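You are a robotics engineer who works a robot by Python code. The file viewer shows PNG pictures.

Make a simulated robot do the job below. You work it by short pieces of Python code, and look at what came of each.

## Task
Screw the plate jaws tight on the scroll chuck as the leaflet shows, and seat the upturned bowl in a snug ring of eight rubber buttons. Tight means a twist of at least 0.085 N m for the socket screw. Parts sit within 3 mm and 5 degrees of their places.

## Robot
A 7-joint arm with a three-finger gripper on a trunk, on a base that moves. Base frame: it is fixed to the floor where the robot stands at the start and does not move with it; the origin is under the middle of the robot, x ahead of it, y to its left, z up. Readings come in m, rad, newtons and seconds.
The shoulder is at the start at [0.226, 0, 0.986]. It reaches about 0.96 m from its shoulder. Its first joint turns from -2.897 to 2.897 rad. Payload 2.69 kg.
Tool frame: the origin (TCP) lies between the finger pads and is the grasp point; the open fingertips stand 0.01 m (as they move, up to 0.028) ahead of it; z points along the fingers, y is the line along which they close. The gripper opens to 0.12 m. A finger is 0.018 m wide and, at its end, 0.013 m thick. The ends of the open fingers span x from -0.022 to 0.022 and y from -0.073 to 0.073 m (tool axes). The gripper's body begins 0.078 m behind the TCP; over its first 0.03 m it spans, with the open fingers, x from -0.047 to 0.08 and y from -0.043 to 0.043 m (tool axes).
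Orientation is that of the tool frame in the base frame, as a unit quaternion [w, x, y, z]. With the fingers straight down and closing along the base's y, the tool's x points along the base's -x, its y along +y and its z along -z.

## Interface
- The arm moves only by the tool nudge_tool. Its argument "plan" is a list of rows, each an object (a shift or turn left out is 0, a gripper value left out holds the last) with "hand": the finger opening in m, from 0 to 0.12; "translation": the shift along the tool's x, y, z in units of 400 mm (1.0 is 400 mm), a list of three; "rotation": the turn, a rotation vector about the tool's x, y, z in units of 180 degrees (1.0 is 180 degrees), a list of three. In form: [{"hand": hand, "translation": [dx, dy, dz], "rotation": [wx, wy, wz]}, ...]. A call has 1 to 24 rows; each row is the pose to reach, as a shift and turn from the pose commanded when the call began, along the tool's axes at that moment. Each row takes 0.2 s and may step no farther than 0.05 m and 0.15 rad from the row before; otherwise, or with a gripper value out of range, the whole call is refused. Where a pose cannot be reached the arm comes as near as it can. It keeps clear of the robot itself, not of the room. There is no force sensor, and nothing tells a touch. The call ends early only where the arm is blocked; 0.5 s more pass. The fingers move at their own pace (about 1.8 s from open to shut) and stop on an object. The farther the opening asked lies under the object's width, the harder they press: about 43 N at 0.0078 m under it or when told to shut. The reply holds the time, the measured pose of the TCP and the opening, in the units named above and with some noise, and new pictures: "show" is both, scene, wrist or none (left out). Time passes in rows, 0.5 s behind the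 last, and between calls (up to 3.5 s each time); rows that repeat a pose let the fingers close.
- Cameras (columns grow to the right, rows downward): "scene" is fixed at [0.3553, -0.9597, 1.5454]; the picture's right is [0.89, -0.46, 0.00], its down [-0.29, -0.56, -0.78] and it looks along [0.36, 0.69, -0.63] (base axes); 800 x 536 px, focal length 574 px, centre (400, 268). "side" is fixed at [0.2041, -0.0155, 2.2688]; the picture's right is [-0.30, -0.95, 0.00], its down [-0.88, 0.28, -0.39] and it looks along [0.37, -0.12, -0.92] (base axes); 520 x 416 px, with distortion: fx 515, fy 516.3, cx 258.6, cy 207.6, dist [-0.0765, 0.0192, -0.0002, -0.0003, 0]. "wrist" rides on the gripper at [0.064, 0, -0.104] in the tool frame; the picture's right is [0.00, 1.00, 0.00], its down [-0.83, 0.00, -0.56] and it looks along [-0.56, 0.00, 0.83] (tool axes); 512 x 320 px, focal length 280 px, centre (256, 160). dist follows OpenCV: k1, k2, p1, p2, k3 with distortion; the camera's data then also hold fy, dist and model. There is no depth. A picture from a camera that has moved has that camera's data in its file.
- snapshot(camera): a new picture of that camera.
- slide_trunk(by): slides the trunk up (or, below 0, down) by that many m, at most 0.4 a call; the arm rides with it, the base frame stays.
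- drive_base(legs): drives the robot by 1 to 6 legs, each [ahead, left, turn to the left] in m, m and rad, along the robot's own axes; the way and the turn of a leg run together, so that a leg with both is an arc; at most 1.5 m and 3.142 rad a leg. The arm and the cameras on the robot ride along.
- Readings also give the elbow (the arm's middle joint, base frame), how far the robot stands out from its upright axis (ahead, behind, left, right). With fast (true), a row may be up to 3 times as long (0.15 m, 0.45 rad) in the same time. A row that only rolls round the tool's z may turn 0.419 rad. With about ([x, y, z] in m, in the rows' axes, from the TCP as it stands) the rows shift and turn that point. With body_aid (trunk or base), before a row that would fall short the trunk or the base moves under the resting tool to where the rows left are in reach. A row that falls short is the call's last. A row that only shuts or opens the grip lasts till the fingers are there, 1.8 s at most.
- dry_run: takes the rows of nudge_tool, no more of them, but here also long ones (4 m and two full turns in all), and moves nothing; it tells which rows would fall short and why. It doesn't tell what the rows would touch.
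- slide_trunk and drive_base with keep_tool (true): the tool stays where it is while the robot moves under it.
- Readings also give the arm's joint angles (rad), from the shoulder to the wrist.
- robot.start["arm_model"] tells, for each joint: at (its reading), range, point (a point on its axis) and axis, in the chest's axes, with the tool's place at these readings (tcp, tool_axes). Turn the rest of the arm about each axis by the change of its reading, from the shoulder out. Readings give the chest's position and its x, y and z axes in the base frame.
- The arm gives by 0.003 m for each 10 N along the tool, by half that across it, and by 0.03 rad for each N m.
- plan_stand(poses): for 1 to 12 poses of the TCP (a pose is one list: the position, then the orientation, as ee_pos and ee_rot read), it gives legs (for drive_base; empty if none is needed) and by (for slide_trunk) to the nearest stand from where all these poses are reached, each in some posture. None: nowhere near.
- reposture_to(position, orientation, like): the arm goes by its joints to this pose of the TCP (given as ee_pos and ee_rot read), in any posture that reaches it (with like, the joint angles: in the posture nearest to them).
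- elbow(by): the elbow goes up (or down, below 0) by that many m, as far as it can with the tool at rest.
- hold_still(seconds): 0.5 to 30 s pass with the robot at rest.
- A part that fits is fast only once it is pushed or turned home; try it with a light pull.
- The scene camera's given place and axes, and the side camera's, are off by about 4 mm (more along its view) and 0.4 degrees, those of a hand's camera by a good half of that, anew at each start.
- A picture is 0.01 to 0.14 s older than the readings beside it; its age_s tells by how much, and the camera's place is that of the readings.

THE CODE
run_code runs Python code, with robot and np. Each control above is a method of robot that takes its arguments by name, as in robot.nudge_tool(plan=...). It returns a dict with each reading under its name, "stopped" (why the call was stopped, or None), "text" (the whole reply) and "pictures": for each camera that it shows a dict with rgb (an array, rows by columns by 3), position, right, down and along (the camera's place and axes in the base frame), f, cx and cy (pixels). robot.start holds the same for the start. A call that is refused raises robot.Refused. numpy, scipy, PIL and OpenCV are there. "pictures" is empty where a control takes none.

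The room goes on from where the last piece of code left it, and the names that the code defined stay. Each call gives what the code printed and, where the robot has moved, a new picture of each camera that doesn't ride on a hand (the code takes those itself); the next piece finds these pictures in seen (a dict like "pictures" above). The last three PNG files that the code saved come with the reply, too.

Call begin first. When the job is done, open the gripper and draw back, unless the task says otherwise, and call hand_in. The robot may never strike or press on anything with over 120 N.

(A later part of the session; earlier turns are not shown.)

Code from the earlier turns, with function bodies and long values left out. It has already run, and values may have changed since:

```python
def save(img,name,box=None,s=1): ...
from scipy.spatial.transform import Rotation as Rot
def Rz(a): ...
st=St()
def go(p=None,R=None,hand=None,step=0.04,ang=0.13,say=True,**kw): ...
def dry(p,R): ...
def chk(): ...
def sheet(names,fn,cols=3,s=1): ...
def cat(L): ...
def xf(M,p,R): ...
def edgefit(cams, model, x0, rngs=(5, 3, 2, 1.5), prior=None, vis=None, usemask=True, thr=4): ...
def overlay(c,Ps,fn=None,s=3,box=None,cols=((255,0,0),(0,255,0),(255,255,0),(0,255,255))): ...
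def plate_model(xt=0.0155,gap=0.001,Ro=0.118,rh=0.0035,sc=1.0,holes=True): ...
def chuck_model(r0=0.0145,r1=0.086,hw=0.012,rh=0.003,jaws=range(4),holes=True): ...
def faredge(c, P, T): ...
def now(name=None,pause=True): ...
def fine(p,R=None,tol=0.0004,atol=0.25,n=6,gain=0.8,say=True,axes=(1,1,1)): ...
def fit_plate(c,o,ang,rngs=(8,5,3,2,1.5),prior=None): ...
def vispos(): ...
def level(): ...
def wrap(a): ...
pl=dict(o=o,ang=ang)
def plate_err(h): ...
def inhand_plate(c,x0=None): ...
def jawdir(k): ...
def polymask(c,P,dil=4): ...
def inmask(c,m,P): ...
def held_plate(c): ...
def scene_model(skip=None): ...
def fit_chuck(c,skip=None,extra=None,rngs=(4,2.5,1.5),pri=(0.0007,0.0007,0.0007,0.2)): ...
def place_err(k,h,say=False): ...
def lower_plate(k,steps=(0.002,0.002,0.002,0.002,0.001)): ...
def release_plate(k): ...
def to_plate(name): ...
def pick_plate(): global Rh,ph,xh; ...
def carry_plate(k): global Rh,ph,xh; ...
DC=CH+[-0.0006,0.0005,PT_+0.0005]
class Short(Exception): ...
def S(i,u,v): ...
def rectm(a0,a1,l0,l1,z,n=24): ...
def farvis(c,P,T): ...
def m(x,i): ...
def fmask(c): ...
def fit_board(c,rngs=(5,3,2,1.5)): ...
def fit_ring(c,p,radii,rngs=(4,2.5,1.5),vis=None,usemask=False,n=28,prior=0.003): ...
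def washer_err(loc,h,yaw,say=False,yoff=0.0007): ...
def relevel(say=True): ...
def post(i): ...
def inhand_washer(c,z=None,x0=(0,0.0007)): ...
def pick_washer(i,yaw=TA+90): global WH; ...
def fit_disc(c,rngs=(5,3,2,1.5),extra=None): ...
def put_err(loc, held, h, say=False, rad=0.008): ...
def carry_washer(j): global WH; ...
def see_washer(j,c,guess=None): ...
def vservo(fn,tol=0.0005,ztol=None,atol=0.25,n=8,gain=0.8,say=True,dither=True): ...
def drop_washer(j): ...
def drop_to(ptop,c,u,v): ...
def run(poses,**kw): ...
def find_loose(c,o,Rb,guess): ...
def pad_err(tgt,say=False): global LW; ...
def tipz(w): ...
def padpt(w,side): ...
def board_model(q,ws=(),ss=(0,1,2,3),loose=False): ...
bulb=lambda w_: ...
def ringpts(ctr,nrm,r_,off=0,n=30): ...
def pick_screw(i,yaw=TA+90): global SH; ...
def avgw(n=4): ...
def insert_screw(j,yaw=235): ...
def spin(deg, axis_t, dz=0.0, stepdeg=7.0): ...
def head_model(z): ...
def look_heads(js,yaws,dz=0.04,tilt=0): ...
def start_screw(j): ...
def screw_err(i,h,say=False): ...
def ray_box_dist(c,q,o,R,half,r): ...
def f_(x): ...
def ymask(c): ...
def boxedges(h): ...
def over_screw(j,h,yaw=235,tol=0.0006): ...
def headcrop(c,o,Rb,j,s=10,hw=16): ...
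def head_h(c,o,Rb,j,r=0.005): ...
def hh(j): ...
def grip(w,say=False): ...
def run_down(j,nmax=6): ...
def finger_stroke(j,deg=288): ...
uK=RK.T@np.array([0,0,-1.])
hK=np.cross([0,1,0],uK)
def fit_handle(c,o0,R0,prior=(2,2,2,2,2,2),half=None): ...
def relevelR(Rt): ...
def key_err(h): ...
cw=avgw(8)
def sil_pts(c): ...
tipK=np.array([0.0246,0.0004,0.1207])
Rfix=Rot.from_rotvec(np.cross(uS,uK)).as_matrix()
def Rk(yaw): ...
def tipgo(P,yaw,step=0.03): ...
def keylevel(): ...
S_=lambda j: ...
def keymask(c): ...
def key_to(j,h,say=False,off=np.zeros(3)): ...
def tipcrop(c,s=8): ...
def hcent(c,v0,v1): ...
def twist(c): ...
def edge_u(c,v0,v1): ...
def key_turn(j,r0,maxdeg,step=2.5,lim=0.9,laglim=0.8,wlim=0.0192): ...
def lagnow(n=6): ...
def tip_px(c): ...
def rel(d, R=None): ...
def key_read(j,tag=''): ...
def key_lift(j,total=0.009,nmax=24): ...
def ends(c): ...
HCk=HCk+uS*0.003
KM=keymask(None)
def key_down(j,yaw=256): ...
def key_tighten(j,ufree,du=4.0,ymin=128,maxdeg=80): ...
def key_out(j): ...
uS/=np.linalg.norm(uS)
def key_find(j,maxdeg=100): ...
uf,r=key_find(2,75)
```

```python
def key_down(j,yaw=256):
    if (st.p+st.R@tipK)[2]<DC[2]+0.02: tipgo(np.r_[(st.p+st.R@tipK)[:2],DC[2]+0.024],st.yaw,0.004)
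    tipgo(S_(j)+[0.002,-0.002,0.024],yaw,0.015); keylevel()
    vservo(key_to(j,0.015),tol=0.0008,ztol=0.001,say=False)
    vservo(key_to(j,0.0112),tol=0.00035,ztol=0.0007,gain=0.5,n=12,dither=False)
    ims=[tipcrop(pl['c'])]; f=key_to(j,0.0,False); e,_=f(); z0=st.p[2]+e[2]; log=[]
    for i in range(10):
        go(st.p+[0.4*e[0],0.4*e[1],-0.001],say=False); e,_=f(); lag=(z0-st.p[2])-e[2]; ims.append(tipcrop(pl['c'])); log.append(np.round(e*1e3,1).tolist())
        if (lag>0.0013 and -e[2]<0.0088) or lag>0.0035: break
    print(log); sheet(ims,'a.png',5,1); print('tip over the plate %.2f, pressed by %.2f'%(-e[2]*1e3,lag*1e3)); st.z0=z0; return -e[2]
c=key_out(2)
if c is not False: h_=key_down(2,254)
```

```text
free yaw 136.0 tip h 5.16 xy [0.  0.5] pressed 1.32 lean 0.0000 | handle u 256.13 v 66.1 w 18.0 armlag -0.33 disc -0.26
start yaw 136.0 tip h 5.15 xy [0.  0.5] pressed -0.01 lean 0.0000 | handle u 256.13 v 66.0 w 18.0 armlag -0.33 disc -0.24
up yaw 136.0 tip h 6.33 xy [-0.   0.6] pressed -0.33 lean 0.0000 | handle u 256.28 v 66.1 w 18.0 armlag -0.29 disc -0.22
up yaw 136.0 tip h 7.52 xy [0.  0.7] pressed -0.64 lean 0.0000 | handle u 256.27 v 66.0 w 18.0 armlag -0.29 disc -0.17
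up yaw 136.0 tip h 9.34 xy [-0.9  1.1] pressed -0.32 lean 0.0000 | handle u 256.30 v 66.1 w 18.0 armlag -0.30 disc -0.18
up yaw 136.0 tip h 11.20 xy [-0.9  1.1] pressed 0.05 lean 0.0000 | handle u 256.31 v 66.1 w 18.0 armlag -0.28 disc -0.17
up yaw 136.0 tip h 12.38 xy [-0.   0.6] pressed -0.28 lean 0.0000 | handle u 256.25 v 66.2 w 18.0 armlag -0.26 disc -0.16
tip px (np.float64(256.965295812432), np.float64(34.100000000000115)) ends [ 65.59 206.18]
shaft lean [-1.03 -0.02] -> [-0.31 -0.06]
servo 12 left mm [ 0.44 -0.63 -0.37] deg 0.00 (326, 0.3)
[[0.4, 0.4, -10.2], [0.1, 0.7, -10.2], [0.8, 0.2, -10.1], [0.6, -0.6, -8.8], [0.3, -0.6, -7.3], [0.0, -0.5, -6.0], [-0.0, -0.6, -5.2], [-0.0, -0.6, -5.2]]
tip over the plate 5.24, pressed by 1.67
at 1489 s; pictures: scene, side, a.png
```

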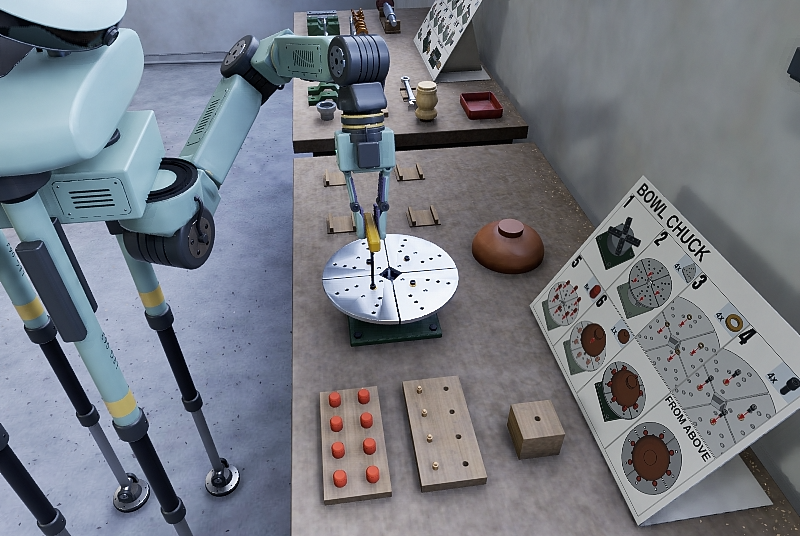

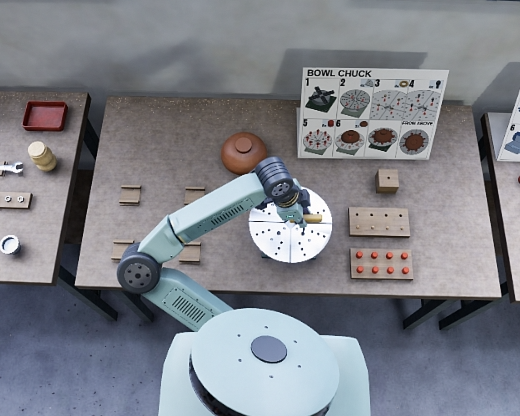

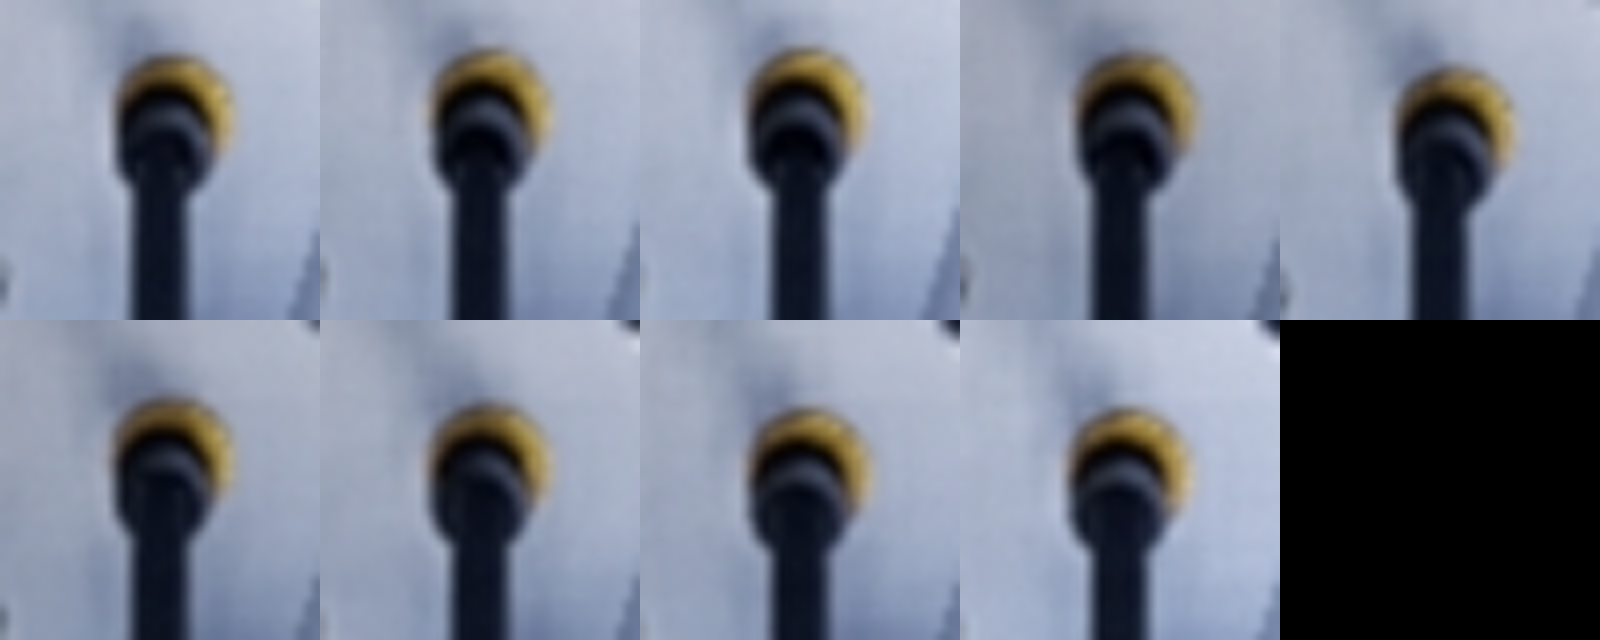

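```python
r=key_read(2,'in'); uf=r['un']
print(key_tighten(2,uf,du=4.3,ymin=120,maxdeg=130))
```

```text
in yaw 254.0 tip h 5.30 xy [-0.  -0.7] pressed 1.73 lean -0.0001 | handle u 256.69 v 65.8 w 18.0 armlag -0.24 disc -0.51
light yaw 254.0 tip h 4.88 xy [-0.4  0.3] pressed 1.31 lean 0.0000 | handle u 256.82 v 66.3 w 18.0 armlag -0.29 disc -0.69
turn yaw 251.0 tip h 4.96 xy [-0.4  0.4] pressed 1.39 lean 0.0000 | handle u 256.81 v 66.3 w 18.0 armlag 0.17 disc -0.66
turn yaw 248.0 tip h 4.79 xy [-0.3  0.5] pressed 1.22 lean -0.0002 | handle u 256.82 v 66.1 w 18.0 armlag 0.15 disc -0.67
turn yaw 245.0 tip h 4.81 xy [-0.5  0.6] pressed 1.23 lean 0.0000 | handle u 256.82 v 66.2 w 18.0 armlag 0.21 disc -0.57
turn yaw 242.0 tip h 4.71 xy [-0.3  0.8] pressed 1.14 lean -0.0002 | handle u 256.55 v 66.2 w 18.0 armlag 0.26 disc -0.46
turn yaw 239.0 tip h 4.28 xy [0.5 0.9] pressed 0.71 lean -0.0002 | handle u 255.61 v 66.3 w 18.3 armlag -0.04 disc -0.27
turn yaw 236.0 tip h 4.33 xy [0.8 0.9] pressed 0.76 lean -0.0003 | handle u 255.27 v 66.5 w 18.3 armlag 0.22 disc -0.22
turn yaw 233.0 tip h 4.32 xy [0.6 0.9] pressed 0.75 lean -0.0001 | handle u 255.18 v 66.4 w 18.3 armlag 0.01 disc -0.42
turn yaw 230.0 tip h 4.37 xy [0.5 0.9] pressed 0.80 lean -0.0003 | handle u 255.45 v 66.4 w 18.3 armlag 0.24 disc -0.20
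turn yaw 227.0 tip h 4.31 xy [0.5 0.9] pressed 0.74 lean -0.0002 | handle u 254.98 v 66.6 w 18.3 armlag -0.01 disc -0.33
turn yaw 224.0 tip h 4.31 xy [0.8 0.9] pressed 0.74 lean -0.0002 | handle u 254.52 v 66.8 w 18.3 armlag 0.26 disc -0.25
turn yaw 221.0 tip h 4.06 xy [1.2 1.2] pressed 0.49 lean -0.0004 | handle u 254.37 v 67.1 w 19.1 armlag -0.13 disc -0.38
turn yaw 218.0 tip h 3.99 xy [1.4 1.3] pressed 0.42 lean -0.0004 | handle u 254.35 v 67.3 w 19.1 armlag -0.18 disc -0.42
turn yaw 215.0 tip h 3.99 xy [1.9 1.1] pressed 0.42 lean -0.0002 | handle u 254.21 v 67.3 w 19.1 armlag 0.01 disc -0.34
turn yaw 212.0 tip h 3.95 xy [1.9 0.7] pressed 0.37 lean -0.0003 | handle u 254.19 v 67.3 w 19.1 armlag 0.13 disc -0.45
turn yaw 209.0 tip h 4.18 xy [1.6 0.7] pressed 0.61 lean -0.0003 | handle u 254.19 v 67.2 w 19.1 armlag 0.23 disc -0.41
turn yaw 206.0 tip h 4.29 xy [1.6 0.7] pressed 0.72 lean -0.0003 | handle u 254.13 v 67.4 w 19.1 armlag 0.07 disc -0.47
turn yaw 203.0 tip h 4.53 xy [0.9 1. ] pressed 0.96 lean -0.0003 | handle u 254.13 v 67.2 w 19.1 armlag 0.29 disc -0.43
turn yaw 200.0 tip h 4.80 xy [1.  0.6] pressed 1.23 lean -0.0003 | handle u 253.83 v 67.3 w 19.1 armlag 0.08 disc -0.22
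turn yaw 197.0 tip h 4.73 xy [1.  0.5] pressed 1.15 lean -0.0003 | handle u 253.81 v 67.4 w 19.1 armlag 0.28 disc -0.29
turn yaw 194.0 tip h 4.76 xy [1.  0.5] pressed 1.19 lean -0.0002 | handle u 253.77 v 67.6 w 19.1 armlag 0.06 disc -0.35
turn yaw 191.0 tip h 5.03 xy [0.7 0.7] pressed 1.45 lean -0.0003 | handle u 253.60 v 67.5 w 19.1 armlag 0.35 disc -0.22
turn yaw 188.0 tip h 4.98 xy [1.1 0.3] pressed 1.41 lean -0.0003 | handle u 253.18 v 67.8 w 19.1 armlag 0.13 disc -0.35
turn yaw 185.0 tip h 4.93 xy [1.2 0.3] pressed 1.36 lean -0.0003 | handle u 253.01 v 67.9 w 19.1 armlag 0.28 disc -0.37
turn yaw 182.0 tip h 5.10 xy [1.2 0.1] pressed 1.53 lean -0.0003 | handle u 253.12 v 68.1 w 18.8 armlag 0.13 disc -0.32
turn yaw 179.0 tip h 5.11 xy [1.  0.4] pressed 1.53 lean -0.0002 | handle u 253.06 v 68.0 w 19.2 armlag 0.07 disc -0.19
turn yaw 176.0 tip h 5.21 xy [1.  0.2] pressed 1.64 lean -0.0003 | handle u 253.01 v 68.1 w 19.2 armlag 0.27 disc -0.31
turn yaw 173.0 tip h 5.25 xy [0.9 0. ] pressed 1.68 lean -0.0004 | handle u 253.01 v 68.3 w 19.2 armlag 0.20 disc -0.19
turn yaw 170.0 tip h 5.13 xy [0.9 0.1] pressed 1.56 lean -0.0002 | handle u 252.69 v 68.2 w 19.2 armlag 0.18 disc -0.18
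turn yaw 167.0 tip h 5.30 xy [-0.   0.9] pressed 1.73 lean -0.0003 | handle u 252.75 v 67.9 w 19.2 armlag 0.10 disc -0.32
turn yaw 164.0 tip h 5.30 xy [-0.1  0.7] pressed 1.73 lean -0.0003 | handle u 252.58 v 68.0 w 19.2 armlag 0.42 disc -0.31
turn yaw 161.0 tip h 5.10 xy [0.1 0.5] pressed 1.53 lean -0.0003 | handle u 252.56 v 68.3 w 19.2 armlag 0.41 disc -0.30
turn yaw 158.0 tip h 5.08 xy [ 0.2 -0. ] pressed 1.51 lean -0.0002 | handle u 252.41 v 68.6 w 19.2 armlag 0.28 disc -0.32
turn yaw 155.0 tip h 5.07 xy [ 0.5 -0.1] pressed 1.50 lean -0.0003 | handle u 252.57 v 68.9 w 19.2 armlag 0.38 disc -0.31
turn yaw 152.0 tip h 4.88 xy [ 0.7 -0.6] pressed 1.31 lean -0.0003 | handle u 252.97 v 69.4 w 19.2 armlag 0.23 disc -0.36
turn yaw 149.0 tip h 4.93 xy [ 0.6 -0.4] pressed 1.36 lean -0.0003 | handle u 253.44 v 70.1 w 18.9 armlag 0.04 disc -0.39
turn yaw 146.0 tip h 4.88 xy [ 0.3 -0.5] pressed 1.30 lean -0.0003 | handle u 253.81 v 70.6 w 18.8 armlag 0.07 disc -0.40
turn yaw 143.0 tip h 4.74 xy [-0.1 -0.7] pressed 1.16 lean -0.0003 | handle u 254.52 v 71.6 w 18.5 armlag 0.09 disc -0.41
turn yaw 140.0 tip h 4.60 xy [ 0.3 -0.4] pressed 1.03 lean -0.0003 | handle u 255.09 v 72.3 w 18.7 armlag -0.10 disc -0.38
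turn yaw 137.0 tip h 4.52 xy [ 0.5 -0.4] pressed 0.95 lean 0.0000 | handle u 256.91 v 72.6 w 18.0 armlag -0.58 disc -0.26
turn yaw 134.0 tip h 4.35 xy [ 0.7 -0.5] pressed 0.78 lean -0.0002 | handle u 256.89 v 72.6 w 18.0 armlag -0.42 disc -0.25
turn yaw 131.0 tip h 4.32 xy [ 0.6 -0.6] pressed 0.75 lean -0.0002 | handle u 256.45 v 72.6 w 18.0 armlag -0.03 disc -0.26
turn yaw 128.0 tip h 4.27 xy [ 0.4 -0.6] pressed 0.70 lean -0.0002 | handle u 256.49 v 72.6 w 18.0 armlag -0.05 disc -0.29
turn yaw 125.0 tip h 4.24 xy [-1.  -0.7] pressed 0.67 lean -0.0002 | handle u 256.35 v 72.2 w 18.0 armlag -0.07 disc -0.37
reach ends
False
at 1535 s; pictures: scene, side
```

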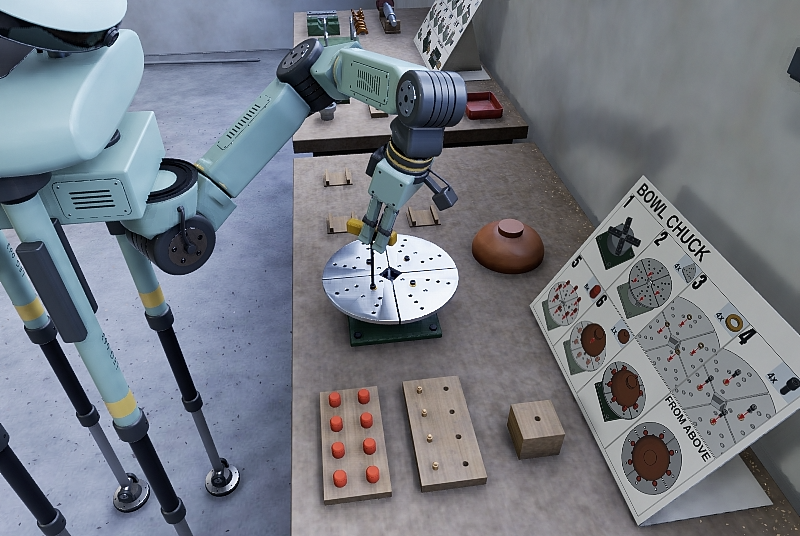

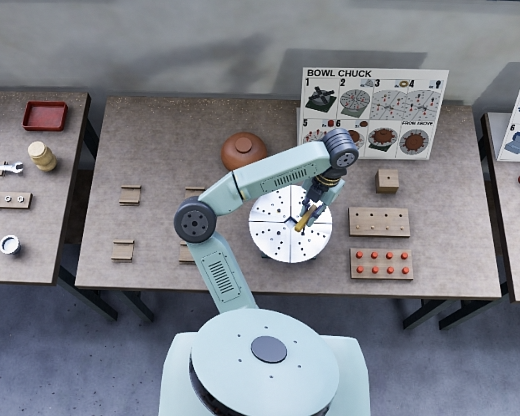

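```python
def key_up(j):
    r=key_read(j,'free'); st.z0=st.p[2]+r['e'][2]
    ok=key_lift(j,0.007)
    if not ok: print('still held'); return False
    P0=st.p+st.R@tipK; tipgo(P0+[0,0,0.004],min(st.yaw+20,250),0.004); tipgo(P0+[0,0,0.014],240,0.004)
    c=avgw(4); print('tip px',tip_px(c),'ends',ends(c)); return c
grip(0.006); c=key_up(2)
sheet([cw['rgb'][0:220,176:336],c['rgb'][0:220,176:336]],'a.png',2,4); save(c['rgb'],'b.png',(231,0,281,60),14)
```

```text
free yaw 125.0 tip h 4.02 xy [-0.8 -0.7] pressed 0.44 lean -0.0002 | handle u 256.36 v 72.4 w 18.0 armlag -0.16 disc -0.39
start yaw 125.0 tip h 4.03 xy [-0.8 -0.7] pressed 0.02 lean -0.0002 | handle u 256.34 v 72.4 w 18.0 armlag -0.16 disc -0.39
up yaw 125.0 tip h 4.39 xy [-0.7 -0.7] pressed -1.13 lean 0.0001 | handle u 256.36 v 72.4 w 18.0 armlag -0.21 disc -0.42
up yaw 125.0 tip h 6.14 xy [-0.8 -0.6] pressed -0.88 lean 0.0001 | handle u 256.34 v 72.4 w 18.0 armlag -0.07 disc -0.36
up yaw 125.0 tip h 7.33 xy [-0.4  0.2] pressed -1.19 lean 0.0000 | handle u 256.34 v 72.4 w 18.0 armlag -0.06 disc -0.39
up yaw 125.0 tip h 8.49 xy [-0.1  0.6] pressed -1.53 lean 0.0000 | handle u 256.35 v 72.4 w 18.0 armlag -0.10 disc -0.36
up yaw 125.0 tip h 10.27 xy [-1.  1.] pressed -1.25 lean 0.0000 | handle u 256.35 v 72.3 w 18.0 armlag -0.14 disc -0.42
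up yaw 125.0 tip h 12.14 xy [-1.  1.] pressed -0.88 lean 0.0000 | handle u 256.36 v 72.3 w 18.0 armlag -0.13 disc -0.42
tip px (np.float64(258.00609606974), np.float64(33.60000000000011)) ends [ 71.98 207.49]
at 1547 s; pictures: scene, side, a.png, b.png
```

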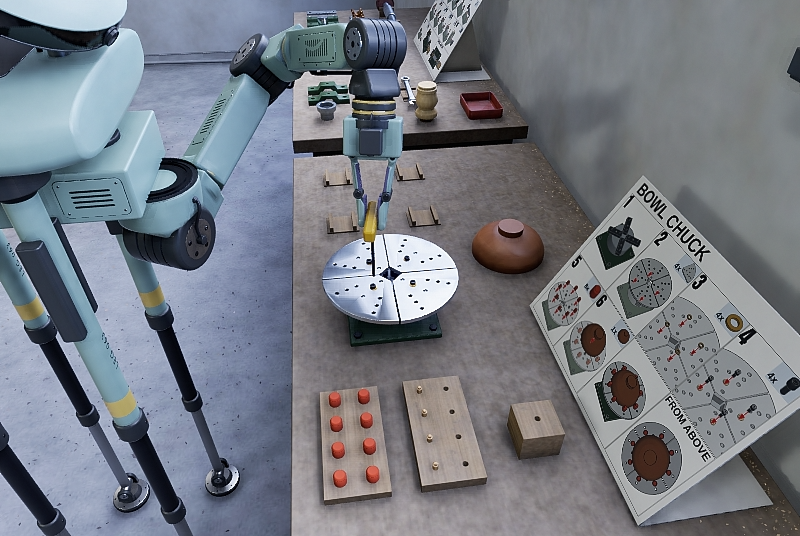

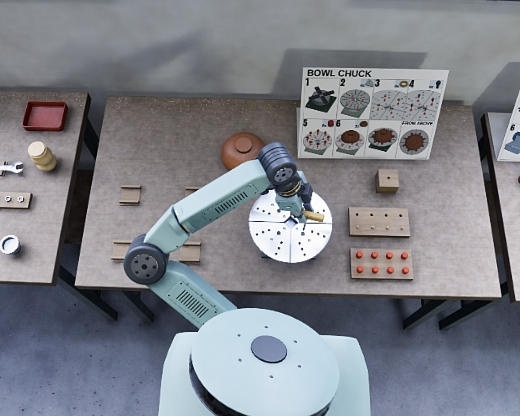

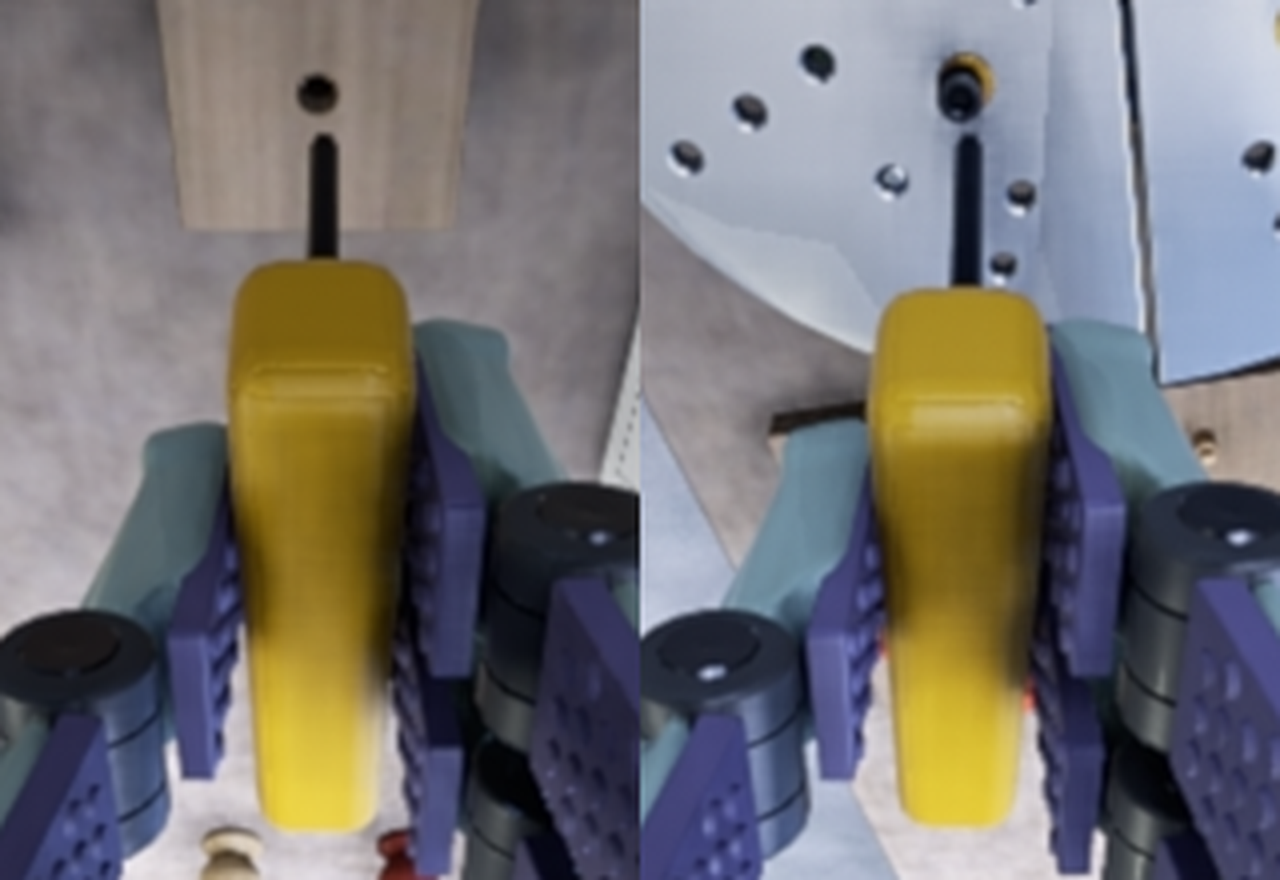

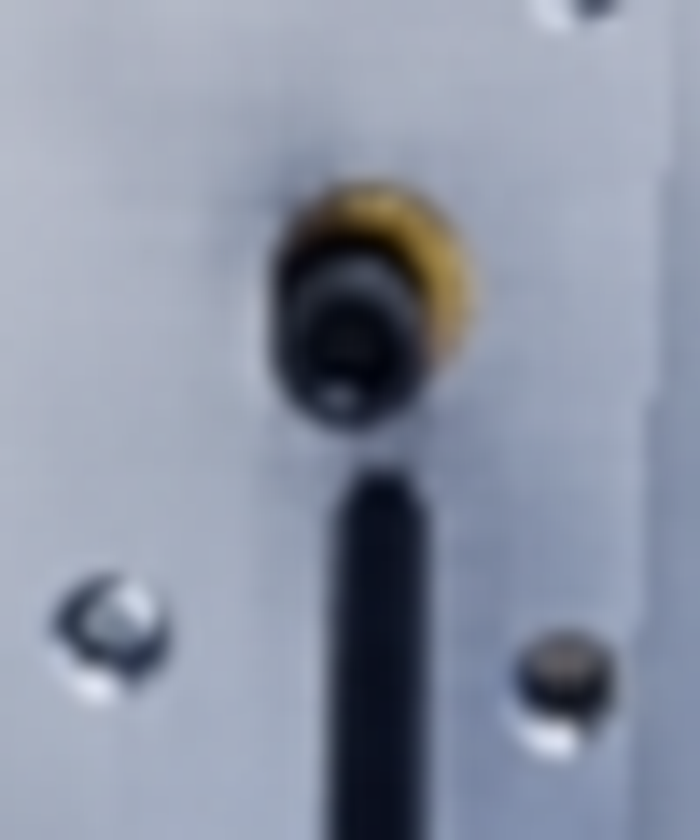

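```python
def set_key(angle,ytip,dz):
    global uS,Rfix,HCk,KM,tipK
    tipK=tipK-uS*dz; tipK[1]=ytip
    uS=np.array([np.sin(np.radians(angle)),(ytip-0.0001)/0.107,np.cos(np.radians(angle))]); uS/=np.linalg.norm(uS)
    Rfix=Rot.from_rotvec(np.cross(uS,uK)).as_matrix(); HCk=tipK-uS*0.107; KM=keymask(None)
set_key(20.3,0.0009,0.0); print(tipK,HCk,Rk(0)@uS)
h_=key_down(2,245)
r=key_read(2,'in'); uf=r['un']
if h_<0.006:
    grip(0.016); key_read(2,'light')
    for i in range(12):
        spin(-2.5,tipK); r=key_read(2,'turn')
        if uf-r['un']>3.0: break
```

```text
[0.0248 0.0009 0.1206] [-0.0124  0.0001  0.0203] [-0.  0. -1.]
shaft lean [-0.34 -0.16] -> [-0.36 -0.15]
servo 7 left mm [ 0.09 -0.16 -0.23] deg 0.00 (319, 0.36)
[[0.2, -0.2, -10.3], [-0.2, -1.1, -9.0], [0.1, -0.5, -9.1], [0.7, 0.7, -7.6], [0.6, 0.6, -6.6], [0.3, 0.3, -6.3], [0.3, 0.0, -4.8], [0.3, 0.2, -4.4], [0.3, 0.2, -3.9]]
tip over the plate 3.88, pressed by 1.44
in yaw 245.0 tip h 3.78 xy [0.3 0.2] pressed 1.33 lean -0.0002 | handle u 256.49 v 72.1 w 18.0 armlag -0.50 disc -0.62
light yaw 245.0 tip h 3.74 xy [0.4 0.4] pressed 1.29 lean -0.0001 | handle u 256.54 v 72.2 w 18.0 armlag -0.50 disc -0.55
turn yaw 242.5 tip h 3.72 xy [0.  1.7] pressed 1.27 lean -0.0002 | handle u 256.53 v 72.9 w 18.0 armlag -0.20 disc -0.47
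turn yaw 240.0 tip h 3.52 xy [-0.2  1.5] pressed 1.07 lean -0.0002 | handle u 256.51 v 72.6 w 18.0 armlag -0.29 disc -0.35
turn yaw 237.5 tip h 3.34 xy [-0.3  1.2] pressed 0.89 lean -0.0002 | handle u 256.26 v 72.5 w 18.0 armlag -0.44 disc -0.28
turn yaw 235.0 tip h 3.40 xy [-0.5  1.2] pressed 0.96 lean -0.0002 | handle u 256.31 v 72.4 w 18.0 armlag -0.04 disc -0.36
turn yaw 232.5 tip h 3.33 xy [-0.7  1.3] pressed 0.89 lean -0.0002 | handle u 256.74 v 72.4 w 18.0 armlag -0.21 disc -0.30
turn yaw 230.0 tip h 3.31 xy [-0.2  0.9] pressed 0.86 lean -0.0002 | handle u 256.73 v 72.5 w 18.0 armlag -0.21 disc -0.39
turn yaw 227.5 tip h 3.31 xy [-0.3  0.8] pressed 0.86 lean -0.0002 | handle u 256.46 v 72.4 w 18.0 armlag -0.16 disc -0.29
turn yaw 225.0 tip h 3.40 xy [0.7 0.7] pressed 0.95 lean -0.0002 | handle u 255.31 v 72.8 w 18.0 armlag 0.02 disc -0.21
turn yaw 222.5 tip h 3.23 xy [0.9 0.7] pressed 0.79 lean -0.0003 | handle u 254.60 v 73.1 w 18.5 armlag 0.15 disc -0.28
turn yaw 220.0 tip h 3.33 xy [0.4 0.7] pressed 0.88 lean -0.0002 | handle u 253.58 v 73.2 w 18.7 armlag -0.02 disc -0.38
turn yaw 217.5 tip h 3.50 xy [0.4 0.7] pressed 1.05 lean -0.0003 | handle u 252.79 v 73.1 w 19.2 armlag 0.40 disc -0.13
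at 1570 s; pictures: scene, side, a.png
```

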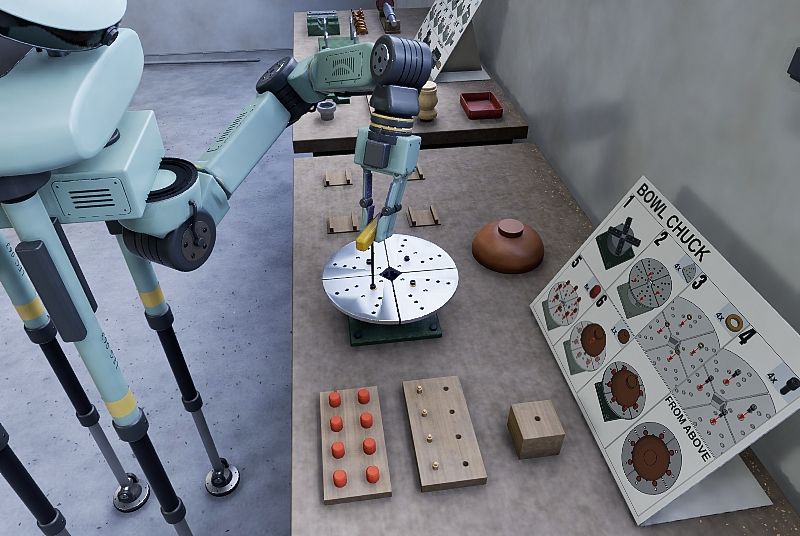

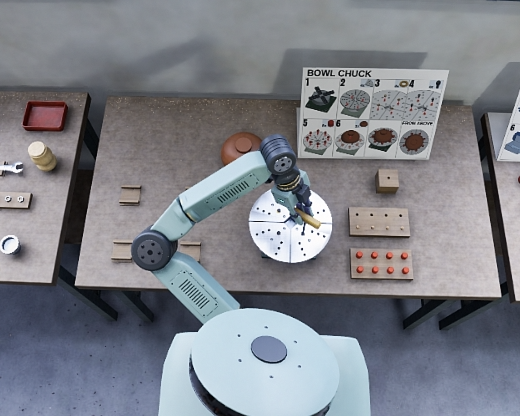

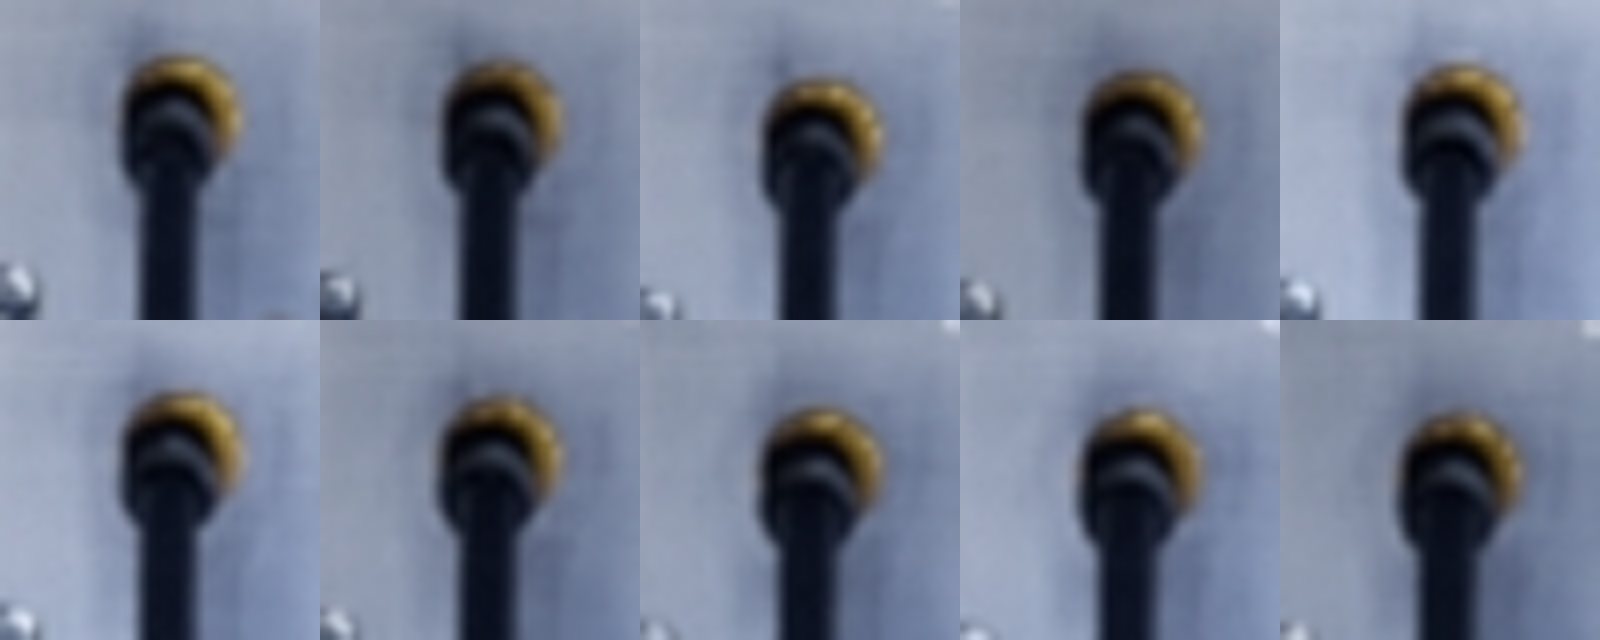

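```python
def key_out(j,back=20):
    spin(6,tipK,stepdeg=3); grip(0.006); spin(back-6,tipK,stepdeg=3); return key_up(j)
c=key_out(2,20)
u_,v_=tip_px(c); set_key(20.3+(ends(c)[0]-72)*0.2,0.0004+(u_-257.15)*0.00075,0.0); print(tipK,uS)
h_=key_down(3,256)
def key_find(j,maxdeg=70):
    r=key_read(j,'rest'); y0=st.yaw
    while y0-st.yaw<maxdeg and r['h']>0.0046:
        for k in range(3):
            if r['lean']>-0.00025 and r['h']>0.0046 and r['press']<0.0025: go(st.p+[0.3*r['e'][0],0.3*r['e'][1],-0.0008],say=False); r=key_read(j,'  press')
        if r['h']<=0.0046: break
        u0=r['un']; spin(-3,tipK); r=key_read(j,'seek')
        if u0-r['un']>0.6: print('load'); break
    return r
r=key_find(3)
```

```text
free yaw 237.5 tip h 2.98 xy [0.  1.1] pressed 0.53 lean -0.0001 | handle u 256.23 v 74.1 w 18.2 armlag -0.46 disc -0.30
start yaw 237.5 tip h 3.00 xy [0. 1.] pressed 0.02 lean -0.0001 | handle u 256.20 v 74.2 w 18.2 armlag -0.46 disc -0.32
up yaw 237.5 tip h 3.69 xy [-0.   0.9] pressed -0.80 lean 0.0000 | handle u 256.20 v 74.1 w 18.2 armlag -0.47 disc -0.28
up yaw 237.5 tip h 5.65 xy [-0.1  0.6] pressed -0.33 lean 0.0000 | handle u 256.23 v 74.1 w 18.2 armlag -0.49 disc -0.38
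up yaw 237.5 tip h 6.65 xy [-1.5  0. ] pressed -0.84 lean 0.0000 | handle u 256.17 v 74.2 w 18.2 armlag -0.47 disc -0.36
up yaw 237.5 tip h 8.51 xy [-1.2  0.5] pressed -0.47 lean 0.0000 | handle u 256.14 v 74.3 w 18.2 armlag -0.48 disc -0.35
up yaw 237.5 tip h 9.76 xy [-1.3  0.6] pressed -0.72 lean 0.0000 | handle u 256.13 v 74.1 w 18.2 armlag -0.50 disc -0.34
up yaw 237.5 tip h 11.69 xy [-1.3  0.5] pressed -0.29 lean 0.0000 | handle u 256.12 v 74.2 w 18.2 armlag -0.49 disc -0.31
tip px (np.float64(256.98821123397715), np.float64(33.400000000000105)) ends [ 73.95 208.17]
[0.0248 0.0003 0.1206] [0.3533 0.0017 0.9355]
shaft lean [-0.51 -0.32] -> [ 0.16 -0.01]
servo 5 left mm [-0.14  0.29  0.03] deg 0.00 (345, 0.34)
[[-0.5, -0.5, -10.4], [0.7, -0.3, -9.2], [-0.1, -0.1, -8.1], [0.5, -0.4, -8.0], [0.6, -0.5, -7.1], [0.2, 0.9, -5.9], [0.2, 0.9, -6.0]]
tip over the plate 5.97, pressed by 1.80
rest yaw 256.0 tip h 6.01 xy [0.2 0.8] pressed 1.85 lean -0.0001 | handle u 256.46 v 74.4 w 18.2 armlag -0.28 disc -0.41
  press yaw 256.0 tip h 5.86 xy [0.2 1. ] pressed 2.49 lean -0.0004 | handle u 256.49 v 74.4 w 18.2 armlag -0.21 disc -0.37
seek yaw 253.0 tip h 5.81 xy [0.3 1. ] pressed 2.45 lean -0.0003 | handle u 256.48 v 74.4 w 18.2 armlag -0.08 disc -0.38
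seek yaw 250.0 tip h 5.66 xy [0.4 1. ] pressed 2.30 lean -0.0004 | handle u 256.49 v 74.3 w 18.2 armlag -0.17 disc -0.48
seek yaw 247.0 tip h 5.76 xy [0.3 0.8] pressed 2.40 lean -0.0004 | handle u 256.49 v 74.2 w 18.2 armlag -0.13 disc -0.52
seek yaw 244.0 tip h 5.62 xy [0.5 0.9] pressed 2.25 lean -0.0004 | handle u 256.46 v 74.2 w 18.2 armlag -0.18 disc -0.43
seek yaw 241.0 tip h 5.58 xy [0.5 0.9] pressed 2.22 lean -0.0004 | handle u 256.44 v 74.2 w 18.2 armlag -0.05 disc -0.37
seek yaw 238.0 tip h 4.93 xy [0.6 0.8] pressed 1.57 lean -0.0003 | handle u 256.42 v 74.3 w 18.2 armlag -0.24 disc -0.48
seek yaw 235.0 tip h 3.29 xy [0.7 0.9] pressed -0.07 lean -0.0002 | handle u 256.43 v 74.1 w 18.2 armlag -0.24 disc -0.46
at 1599 s; pictures: scene, side, a.png
```

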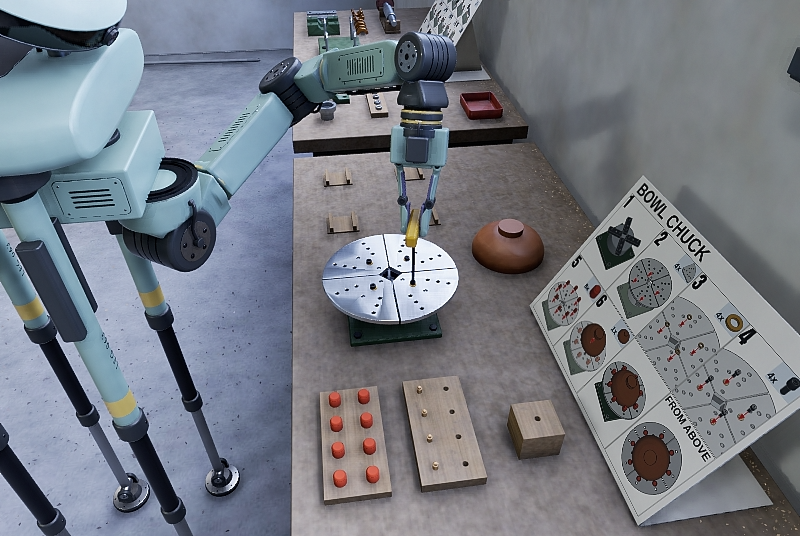

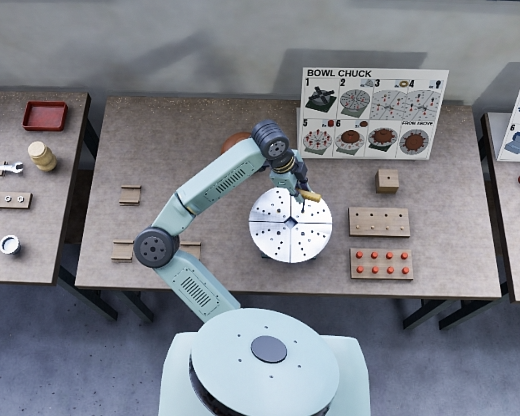

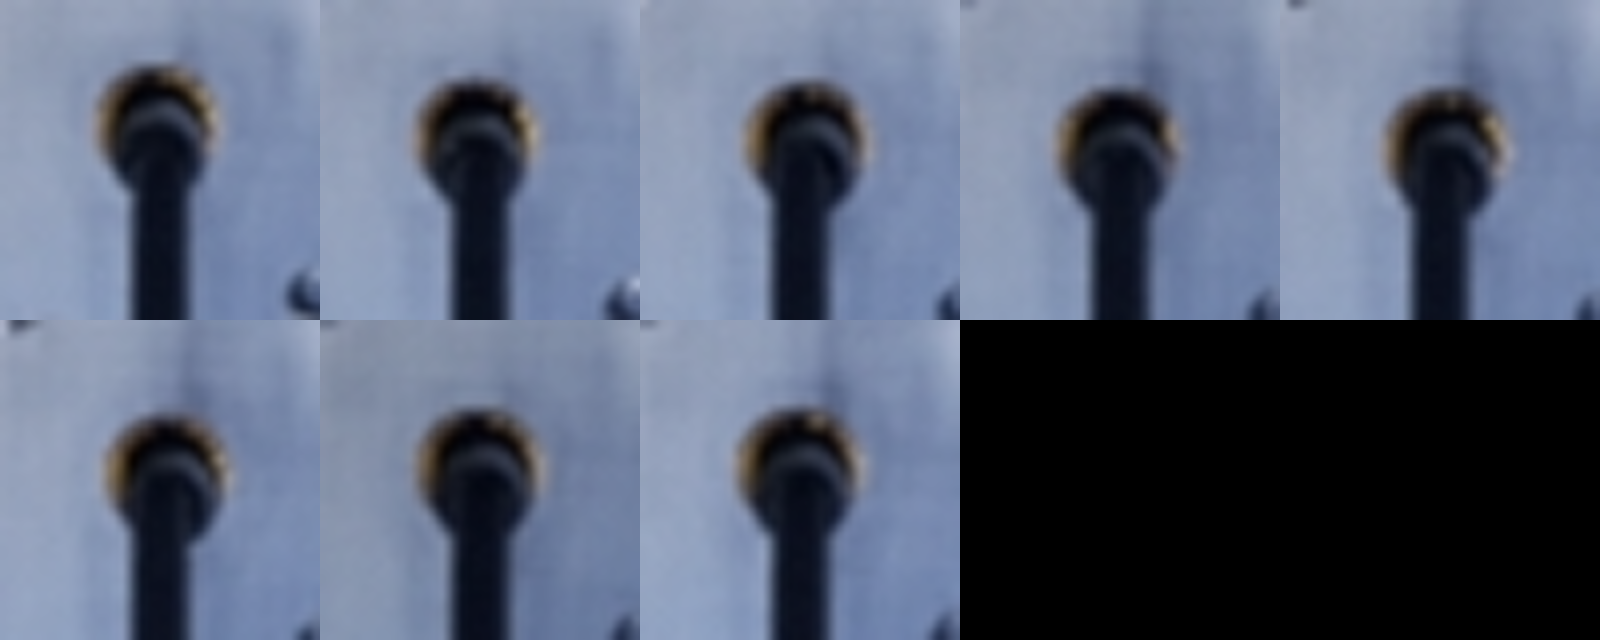

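```python
def key_tighten(j,ufree,du=3.7,ymin=125,maxdeg=120):
    grip(0.016); r=key_read(j,'light'); y0=st.yaw; hit=0; mx=0
    while st.yaw-3>=ymin and y0-st.yaw<maxdeg:
        if 'every row' not in dry(st.p+st.R@tipK-Rz(-9)@st.R@tipK+[0,0,0.012],Rz(-9)@st.R): print('reach ends'); return False
        spin(-3,tipK); r=key_read(j,'turn'); d_=ufree-r['un']; mx=max(mx,d_)
        if d_>du: hit+=1
        if hit>=2 or d_>du+0.7 or r['lag']>0.9: return True
        if mx>2.8 and d_<mx-0.6: print('load falls'); return None
    return False
go(st.p+[0,0,-0.001],say=False); spin(-15,tipK,stepdeg=3); r=key_read(3,'play'); uf=r['un']
print(key_tighten(3,uf))
```

```text
play yaw 220.0 tip h 3.18 xy [0.9 0.6] pressed 0.81 lean -0.0002 | handle u 256.04 v 74.2 w 18.2 armlag -0.19 disc -0.34
light yaw 220.0 tip h 3.15 xy [ 0.8 -0.3] pressed 0.79 lean -0.0002 | handle u 256.03 v 73.8 w 18.2 armlag -0.32 disc -0.36
turn yaw 217.0 tip h 2.81 xy [ 0.8 -0.4] pressed 0.44 lean -0.0001 | handle u 255.69 v 73.7 w 18.2 armlag -0.20 disc -0.27
turn yaw 214.0 tip h 3.11 xy [ 0.4 -0.7] pressed 0.74 lean -0.0001 | handle u 254.23 v 74.0 w 18.3 armlag -0.19 disc -0.29
turn yaw 211.0 tip h 3.24 xy [ 0.1 -0.7] pressed 0.87 lean -0.0001 | handle u 254.15 v 73.9 w 18.6 armlag -0.17 disc -0.37
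turn yaw 208.0 tip h 3.32 xy [-0.3 -0.2] pressed 0.96 lean -0.0001 | handle u 253.62 v 74.2 w 18.6 armlag -0.06 disc -0.35
turn yaw 205.0 tip h 3.24 xy [ 0.4 -0.5] pressed 0.87 lean -0.0003 | handle u 253.62 v 74.3 w 18.6 armlag 0.20 disc -0.35
turn yaw 202.0 tip h 3.28 xy [ 0.2 -0.5] pressed 0.91 lean -0.0001 | handle u 253.60 v 74.5 w 18.6 armlag -0.08 disc -0.44
turn yaw 199.0 tip h 3.28 xy [ 0.  -0.2] pressed 0.92 lean -0.0002 | handle u 253.59 v 74.4 w 18.6 armlag 0.13 disc -0.35
turn yaw 196.0 tip h 3.39 xy [ 0.5 -0.5] pressed 1.03 lean -0.0003 | handle u 253.54 v 74.6 w 18.6 armlag -0.12 disc -0.31
turn yaw 193.0 tip h 3.38 xy [ 0.4 -0.4] pressed 1.01 lean -0.0003 | handle u 253.49 v 74.7 w 18.6 armlag 0.08 disc -0.40
turn yaw 190.0 tip h 3.23 xy [ 0.4 -0.4] pressed 0.86 lean -0.0005 | handle u 253.47 v 74.9 w 18.6 armlag -0.05 disc -0.35
turn yaw 187.0 tip h 3.29 xy [ 0.7 -0.1] pressed 0.92 lean -0.0005 | handle u 252.98 v 75.4 w 18.6 armlag 0.12 disc -0.32
turn yaw 184.0 tip h 3.16 xy [0.5 0.2] pressed 0.80 lean -0.0003 | handle u 253.45 v 75.5 w 19.3 armlag 0.07 disc -0.33
turn yaw 181.0 tip h 3.39 xy [0.4 0.1] pressed 1.03 lean -0.0004 | handle u 253.40 v 75.5 w 19.3 armlag 0.40 disc -0.39
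turn yaw 178.0 tip h 3.37 xy [0.4 0.3] pressed 1.01 lean -0.0004 | handle u 253.01 v 75.3 w 19.3 armlag 0.22 disc -0.40
turn yaw 175.0 tip h 3.25 xy [0.3 0.8] pressed 0.89 lean -0.0004 | handle u 252.39 v 75.6 w 19.3 armlag 0.15 disc -0.34
turn yaw 172.0 tip h 3.35 xy [0.5 0.3] pressed 0.99 lean -0.0003 | handle u 252.60 v 75.8 w 19.3 armlag -0.01 disc -0.49
turn yaw 169.0 tip h 3.44 xy [ 0.5 -0. ] pressed 1.07 lean -0.0004 | handle u 252.89 v 75.9 w 19.3 armlag 0.15 disc -0.41
turn yaw 166.0 tip h 3.62 xy [0.3 0.4] pressed 1.25 lean -0.0004 | handle u 252.96 v 76.0 w 19.3 armlag -0.08 disc -0.48
turn yaw 163.0 tip h 3.56 xy [0.4 0.5] pressed 1.19 lean -0.0005 | handle u 252.91 v 76.2 w 19.3 armlag 0.41 disc -0.42
turn yaw 160.0 tip h 3.53 xy [0.4 0.6] pressed 1.16 lean -0.0003 | handle u 252.94 v 76.3 w 19.3 armlag 0.21 disc -0.51
turn yaw 157.0 tip h 3.58 xy [0.4 0.2] pressed 1.22 lean -0.0005 | handle u 252.61 v 76.6 w 19.6 armlag 0.44 disc -0.40
turn yaw 154.0 tip h 3.57 xy [ 0.5 -0.1] pressed 1.20 lean -0.0004 | handle u 251.88 v 76.8 w 19.2 armlag -0.03 disc -0.48
turn yaw 151.0 tip h 3.65 xy [ 0.5 -0.1] pressed 1.29 lean -0.0005 | handle u 252.45 v 77.0 w 19.2 armlag 0.07 disc -0.50
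reach ends
False
at 1626 s; pictures: scene, side
```

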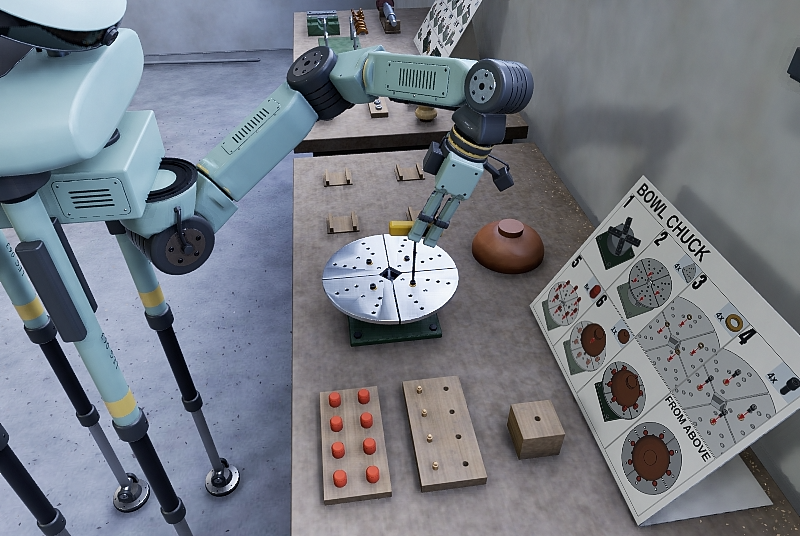

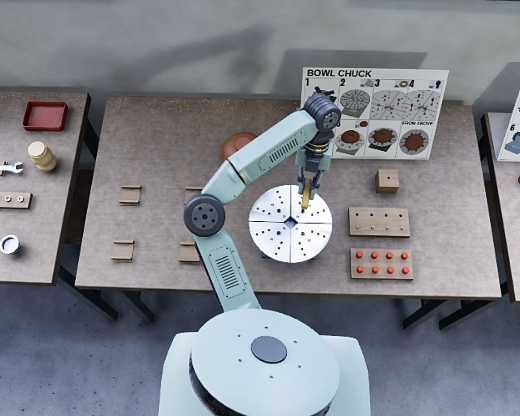

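```python
c=key_out(3,21)
u_,v_=tip_px(c); set_key(20.3+(ends(c)[0]-72)*0.2,0.0004+(u_-257.15)*0.00075,0.0); print(tipK,uS)
h_=key_down(0,222)
r=key_find(0)
```

```text
free yaw 172.0 tip h 3.23 xy [ 0.6 -0.1] pressed 0.87 lean -0.0003 | handle u 257.03 v 78.6 w 18.0 armlag -0.49 disc -0.43
start yaw 172.0 tip h 3.23 xy [ 0.7 -0.1] pressed -0.01 lean -0.0003 | handle u 257.09 v 78.6 w 18.0 armlag -0.49 disc -0.43
up yaw 172.0 tip h 3.35 xy [ 0.5 -0.2] pressed -1.39 lean -0.0002 | handle u 257.15 v 78.5 w 18.0 armlag -0.43 disc -0.43
up yaw 172.0 tip h 4.75 xy [ 0.6 -0.1] pressed -1.49 lean -0.0001 | handle u 256.83 v 78.6 w 18.0 armlag -0.39 disc -0.34
up yaw 172.0 tip h 6.55 xy [-1.   0.8] pressed -1.18 lean 0.0000 | handle u 257.08 v 78.5 w 18.0 armlag -0.45 disc -0.39
up yaw 172.0 tip h 7.45 xy [-0.9  0.8] pressed -1.78 lean 0.0000 | handle u 256.94 v 78.6 w 18.0 armlag -0.55 disc -0.47
rock yaw 174.5 tip h 7.05 xy [-0.4  0.5] pressed -2.18 lean 0.0000 | handle u 256.92 v 78.5 w 18.0 armlag -0.48 disc -0.38
rock yaw 177.0 tip h 7.07 xy [-1.   0.3] pressed -2.16 lean 0.0000 | handle u 257.10 v 78.6 w 18.0 armlag -0.50 disc -0.48
rock yaw 174.5 tip h 6.98 xy [ 0.1 -0.1] pressed -2.25 lean 0.0000 | handle u 257.06 v 78.5 w 18.0 armlag -0.21 disc -0.40
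rock yaw 172.0 tip h 7.93 xy [ 0.3 -0.1] pressed -1.30 lean 0.0000 | handle u 256.99 v 78.6 w 18.0 armlag -0.17 disc -0.43
up yaw 172.0 tip h 8.71 xy [-0.   1.4] pressed -2.02 lean 0.0000 | handle u 256.99 v 78.5 w 18.0 armlag -0.11 disc -0.32
rock yaw 169.5 tip h 8.48 xy [-0.2  0.6] pressed -2.25 lean 0.0000 | handle u 256.88 v 78.5 w 18.0 armlag -0.15 disc -0.39
rock yaw 172.0 tip h 9.20 xy [0.3 0.4] pressed -1.53 lean 0.0000 | handle u 256.96 v 78.6 w 18.0 armlag -0.14 disc -0.47
up yaw 172.0 tip h 10.55 xy [-0.2  0.7] pressed -1.68 lean 0.0000 | handle u 256.95 v 78.5 w 18.0 armlag -0.14 disc -0.43
tip px (np.float64(257.015047103109), np.float64(33.60000000000011)) ends [ 77.68 209.05]
[0.0248 0.0003 0.1206] [0.3655 0.0019 0.9308]
shaft lean [-0.33 -0.27] -> [-0.29  0.21]
servo 1 left mm [-0.13  0.02  0.16] deg 0.00 (551, 0.29)
[[-0.7, -0.8, -10.0], [-0.3, -0.1, -8.8], [-0.3, 0.0, -8.8], [-0.6, -0.8, -7.7], [0.3, -0.1, -5.9], [0.3, -0.2, -6.1], [0.5, 0.2, -4.4], [0.4, 0.1, -3.6], [0.2, 0.1, -3.6]]
tip over the plate 3.61, pressed by 1.58
rest yaw 222.0 tip h 3.62 xy [0.2 0.1] pressed 1.59 lean -0.0004 | handle u 254.66 v 77.6 w 18.0 armlag -0.32 disc -0.39
at 1654 s; pictures: scene, side, a.png
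```

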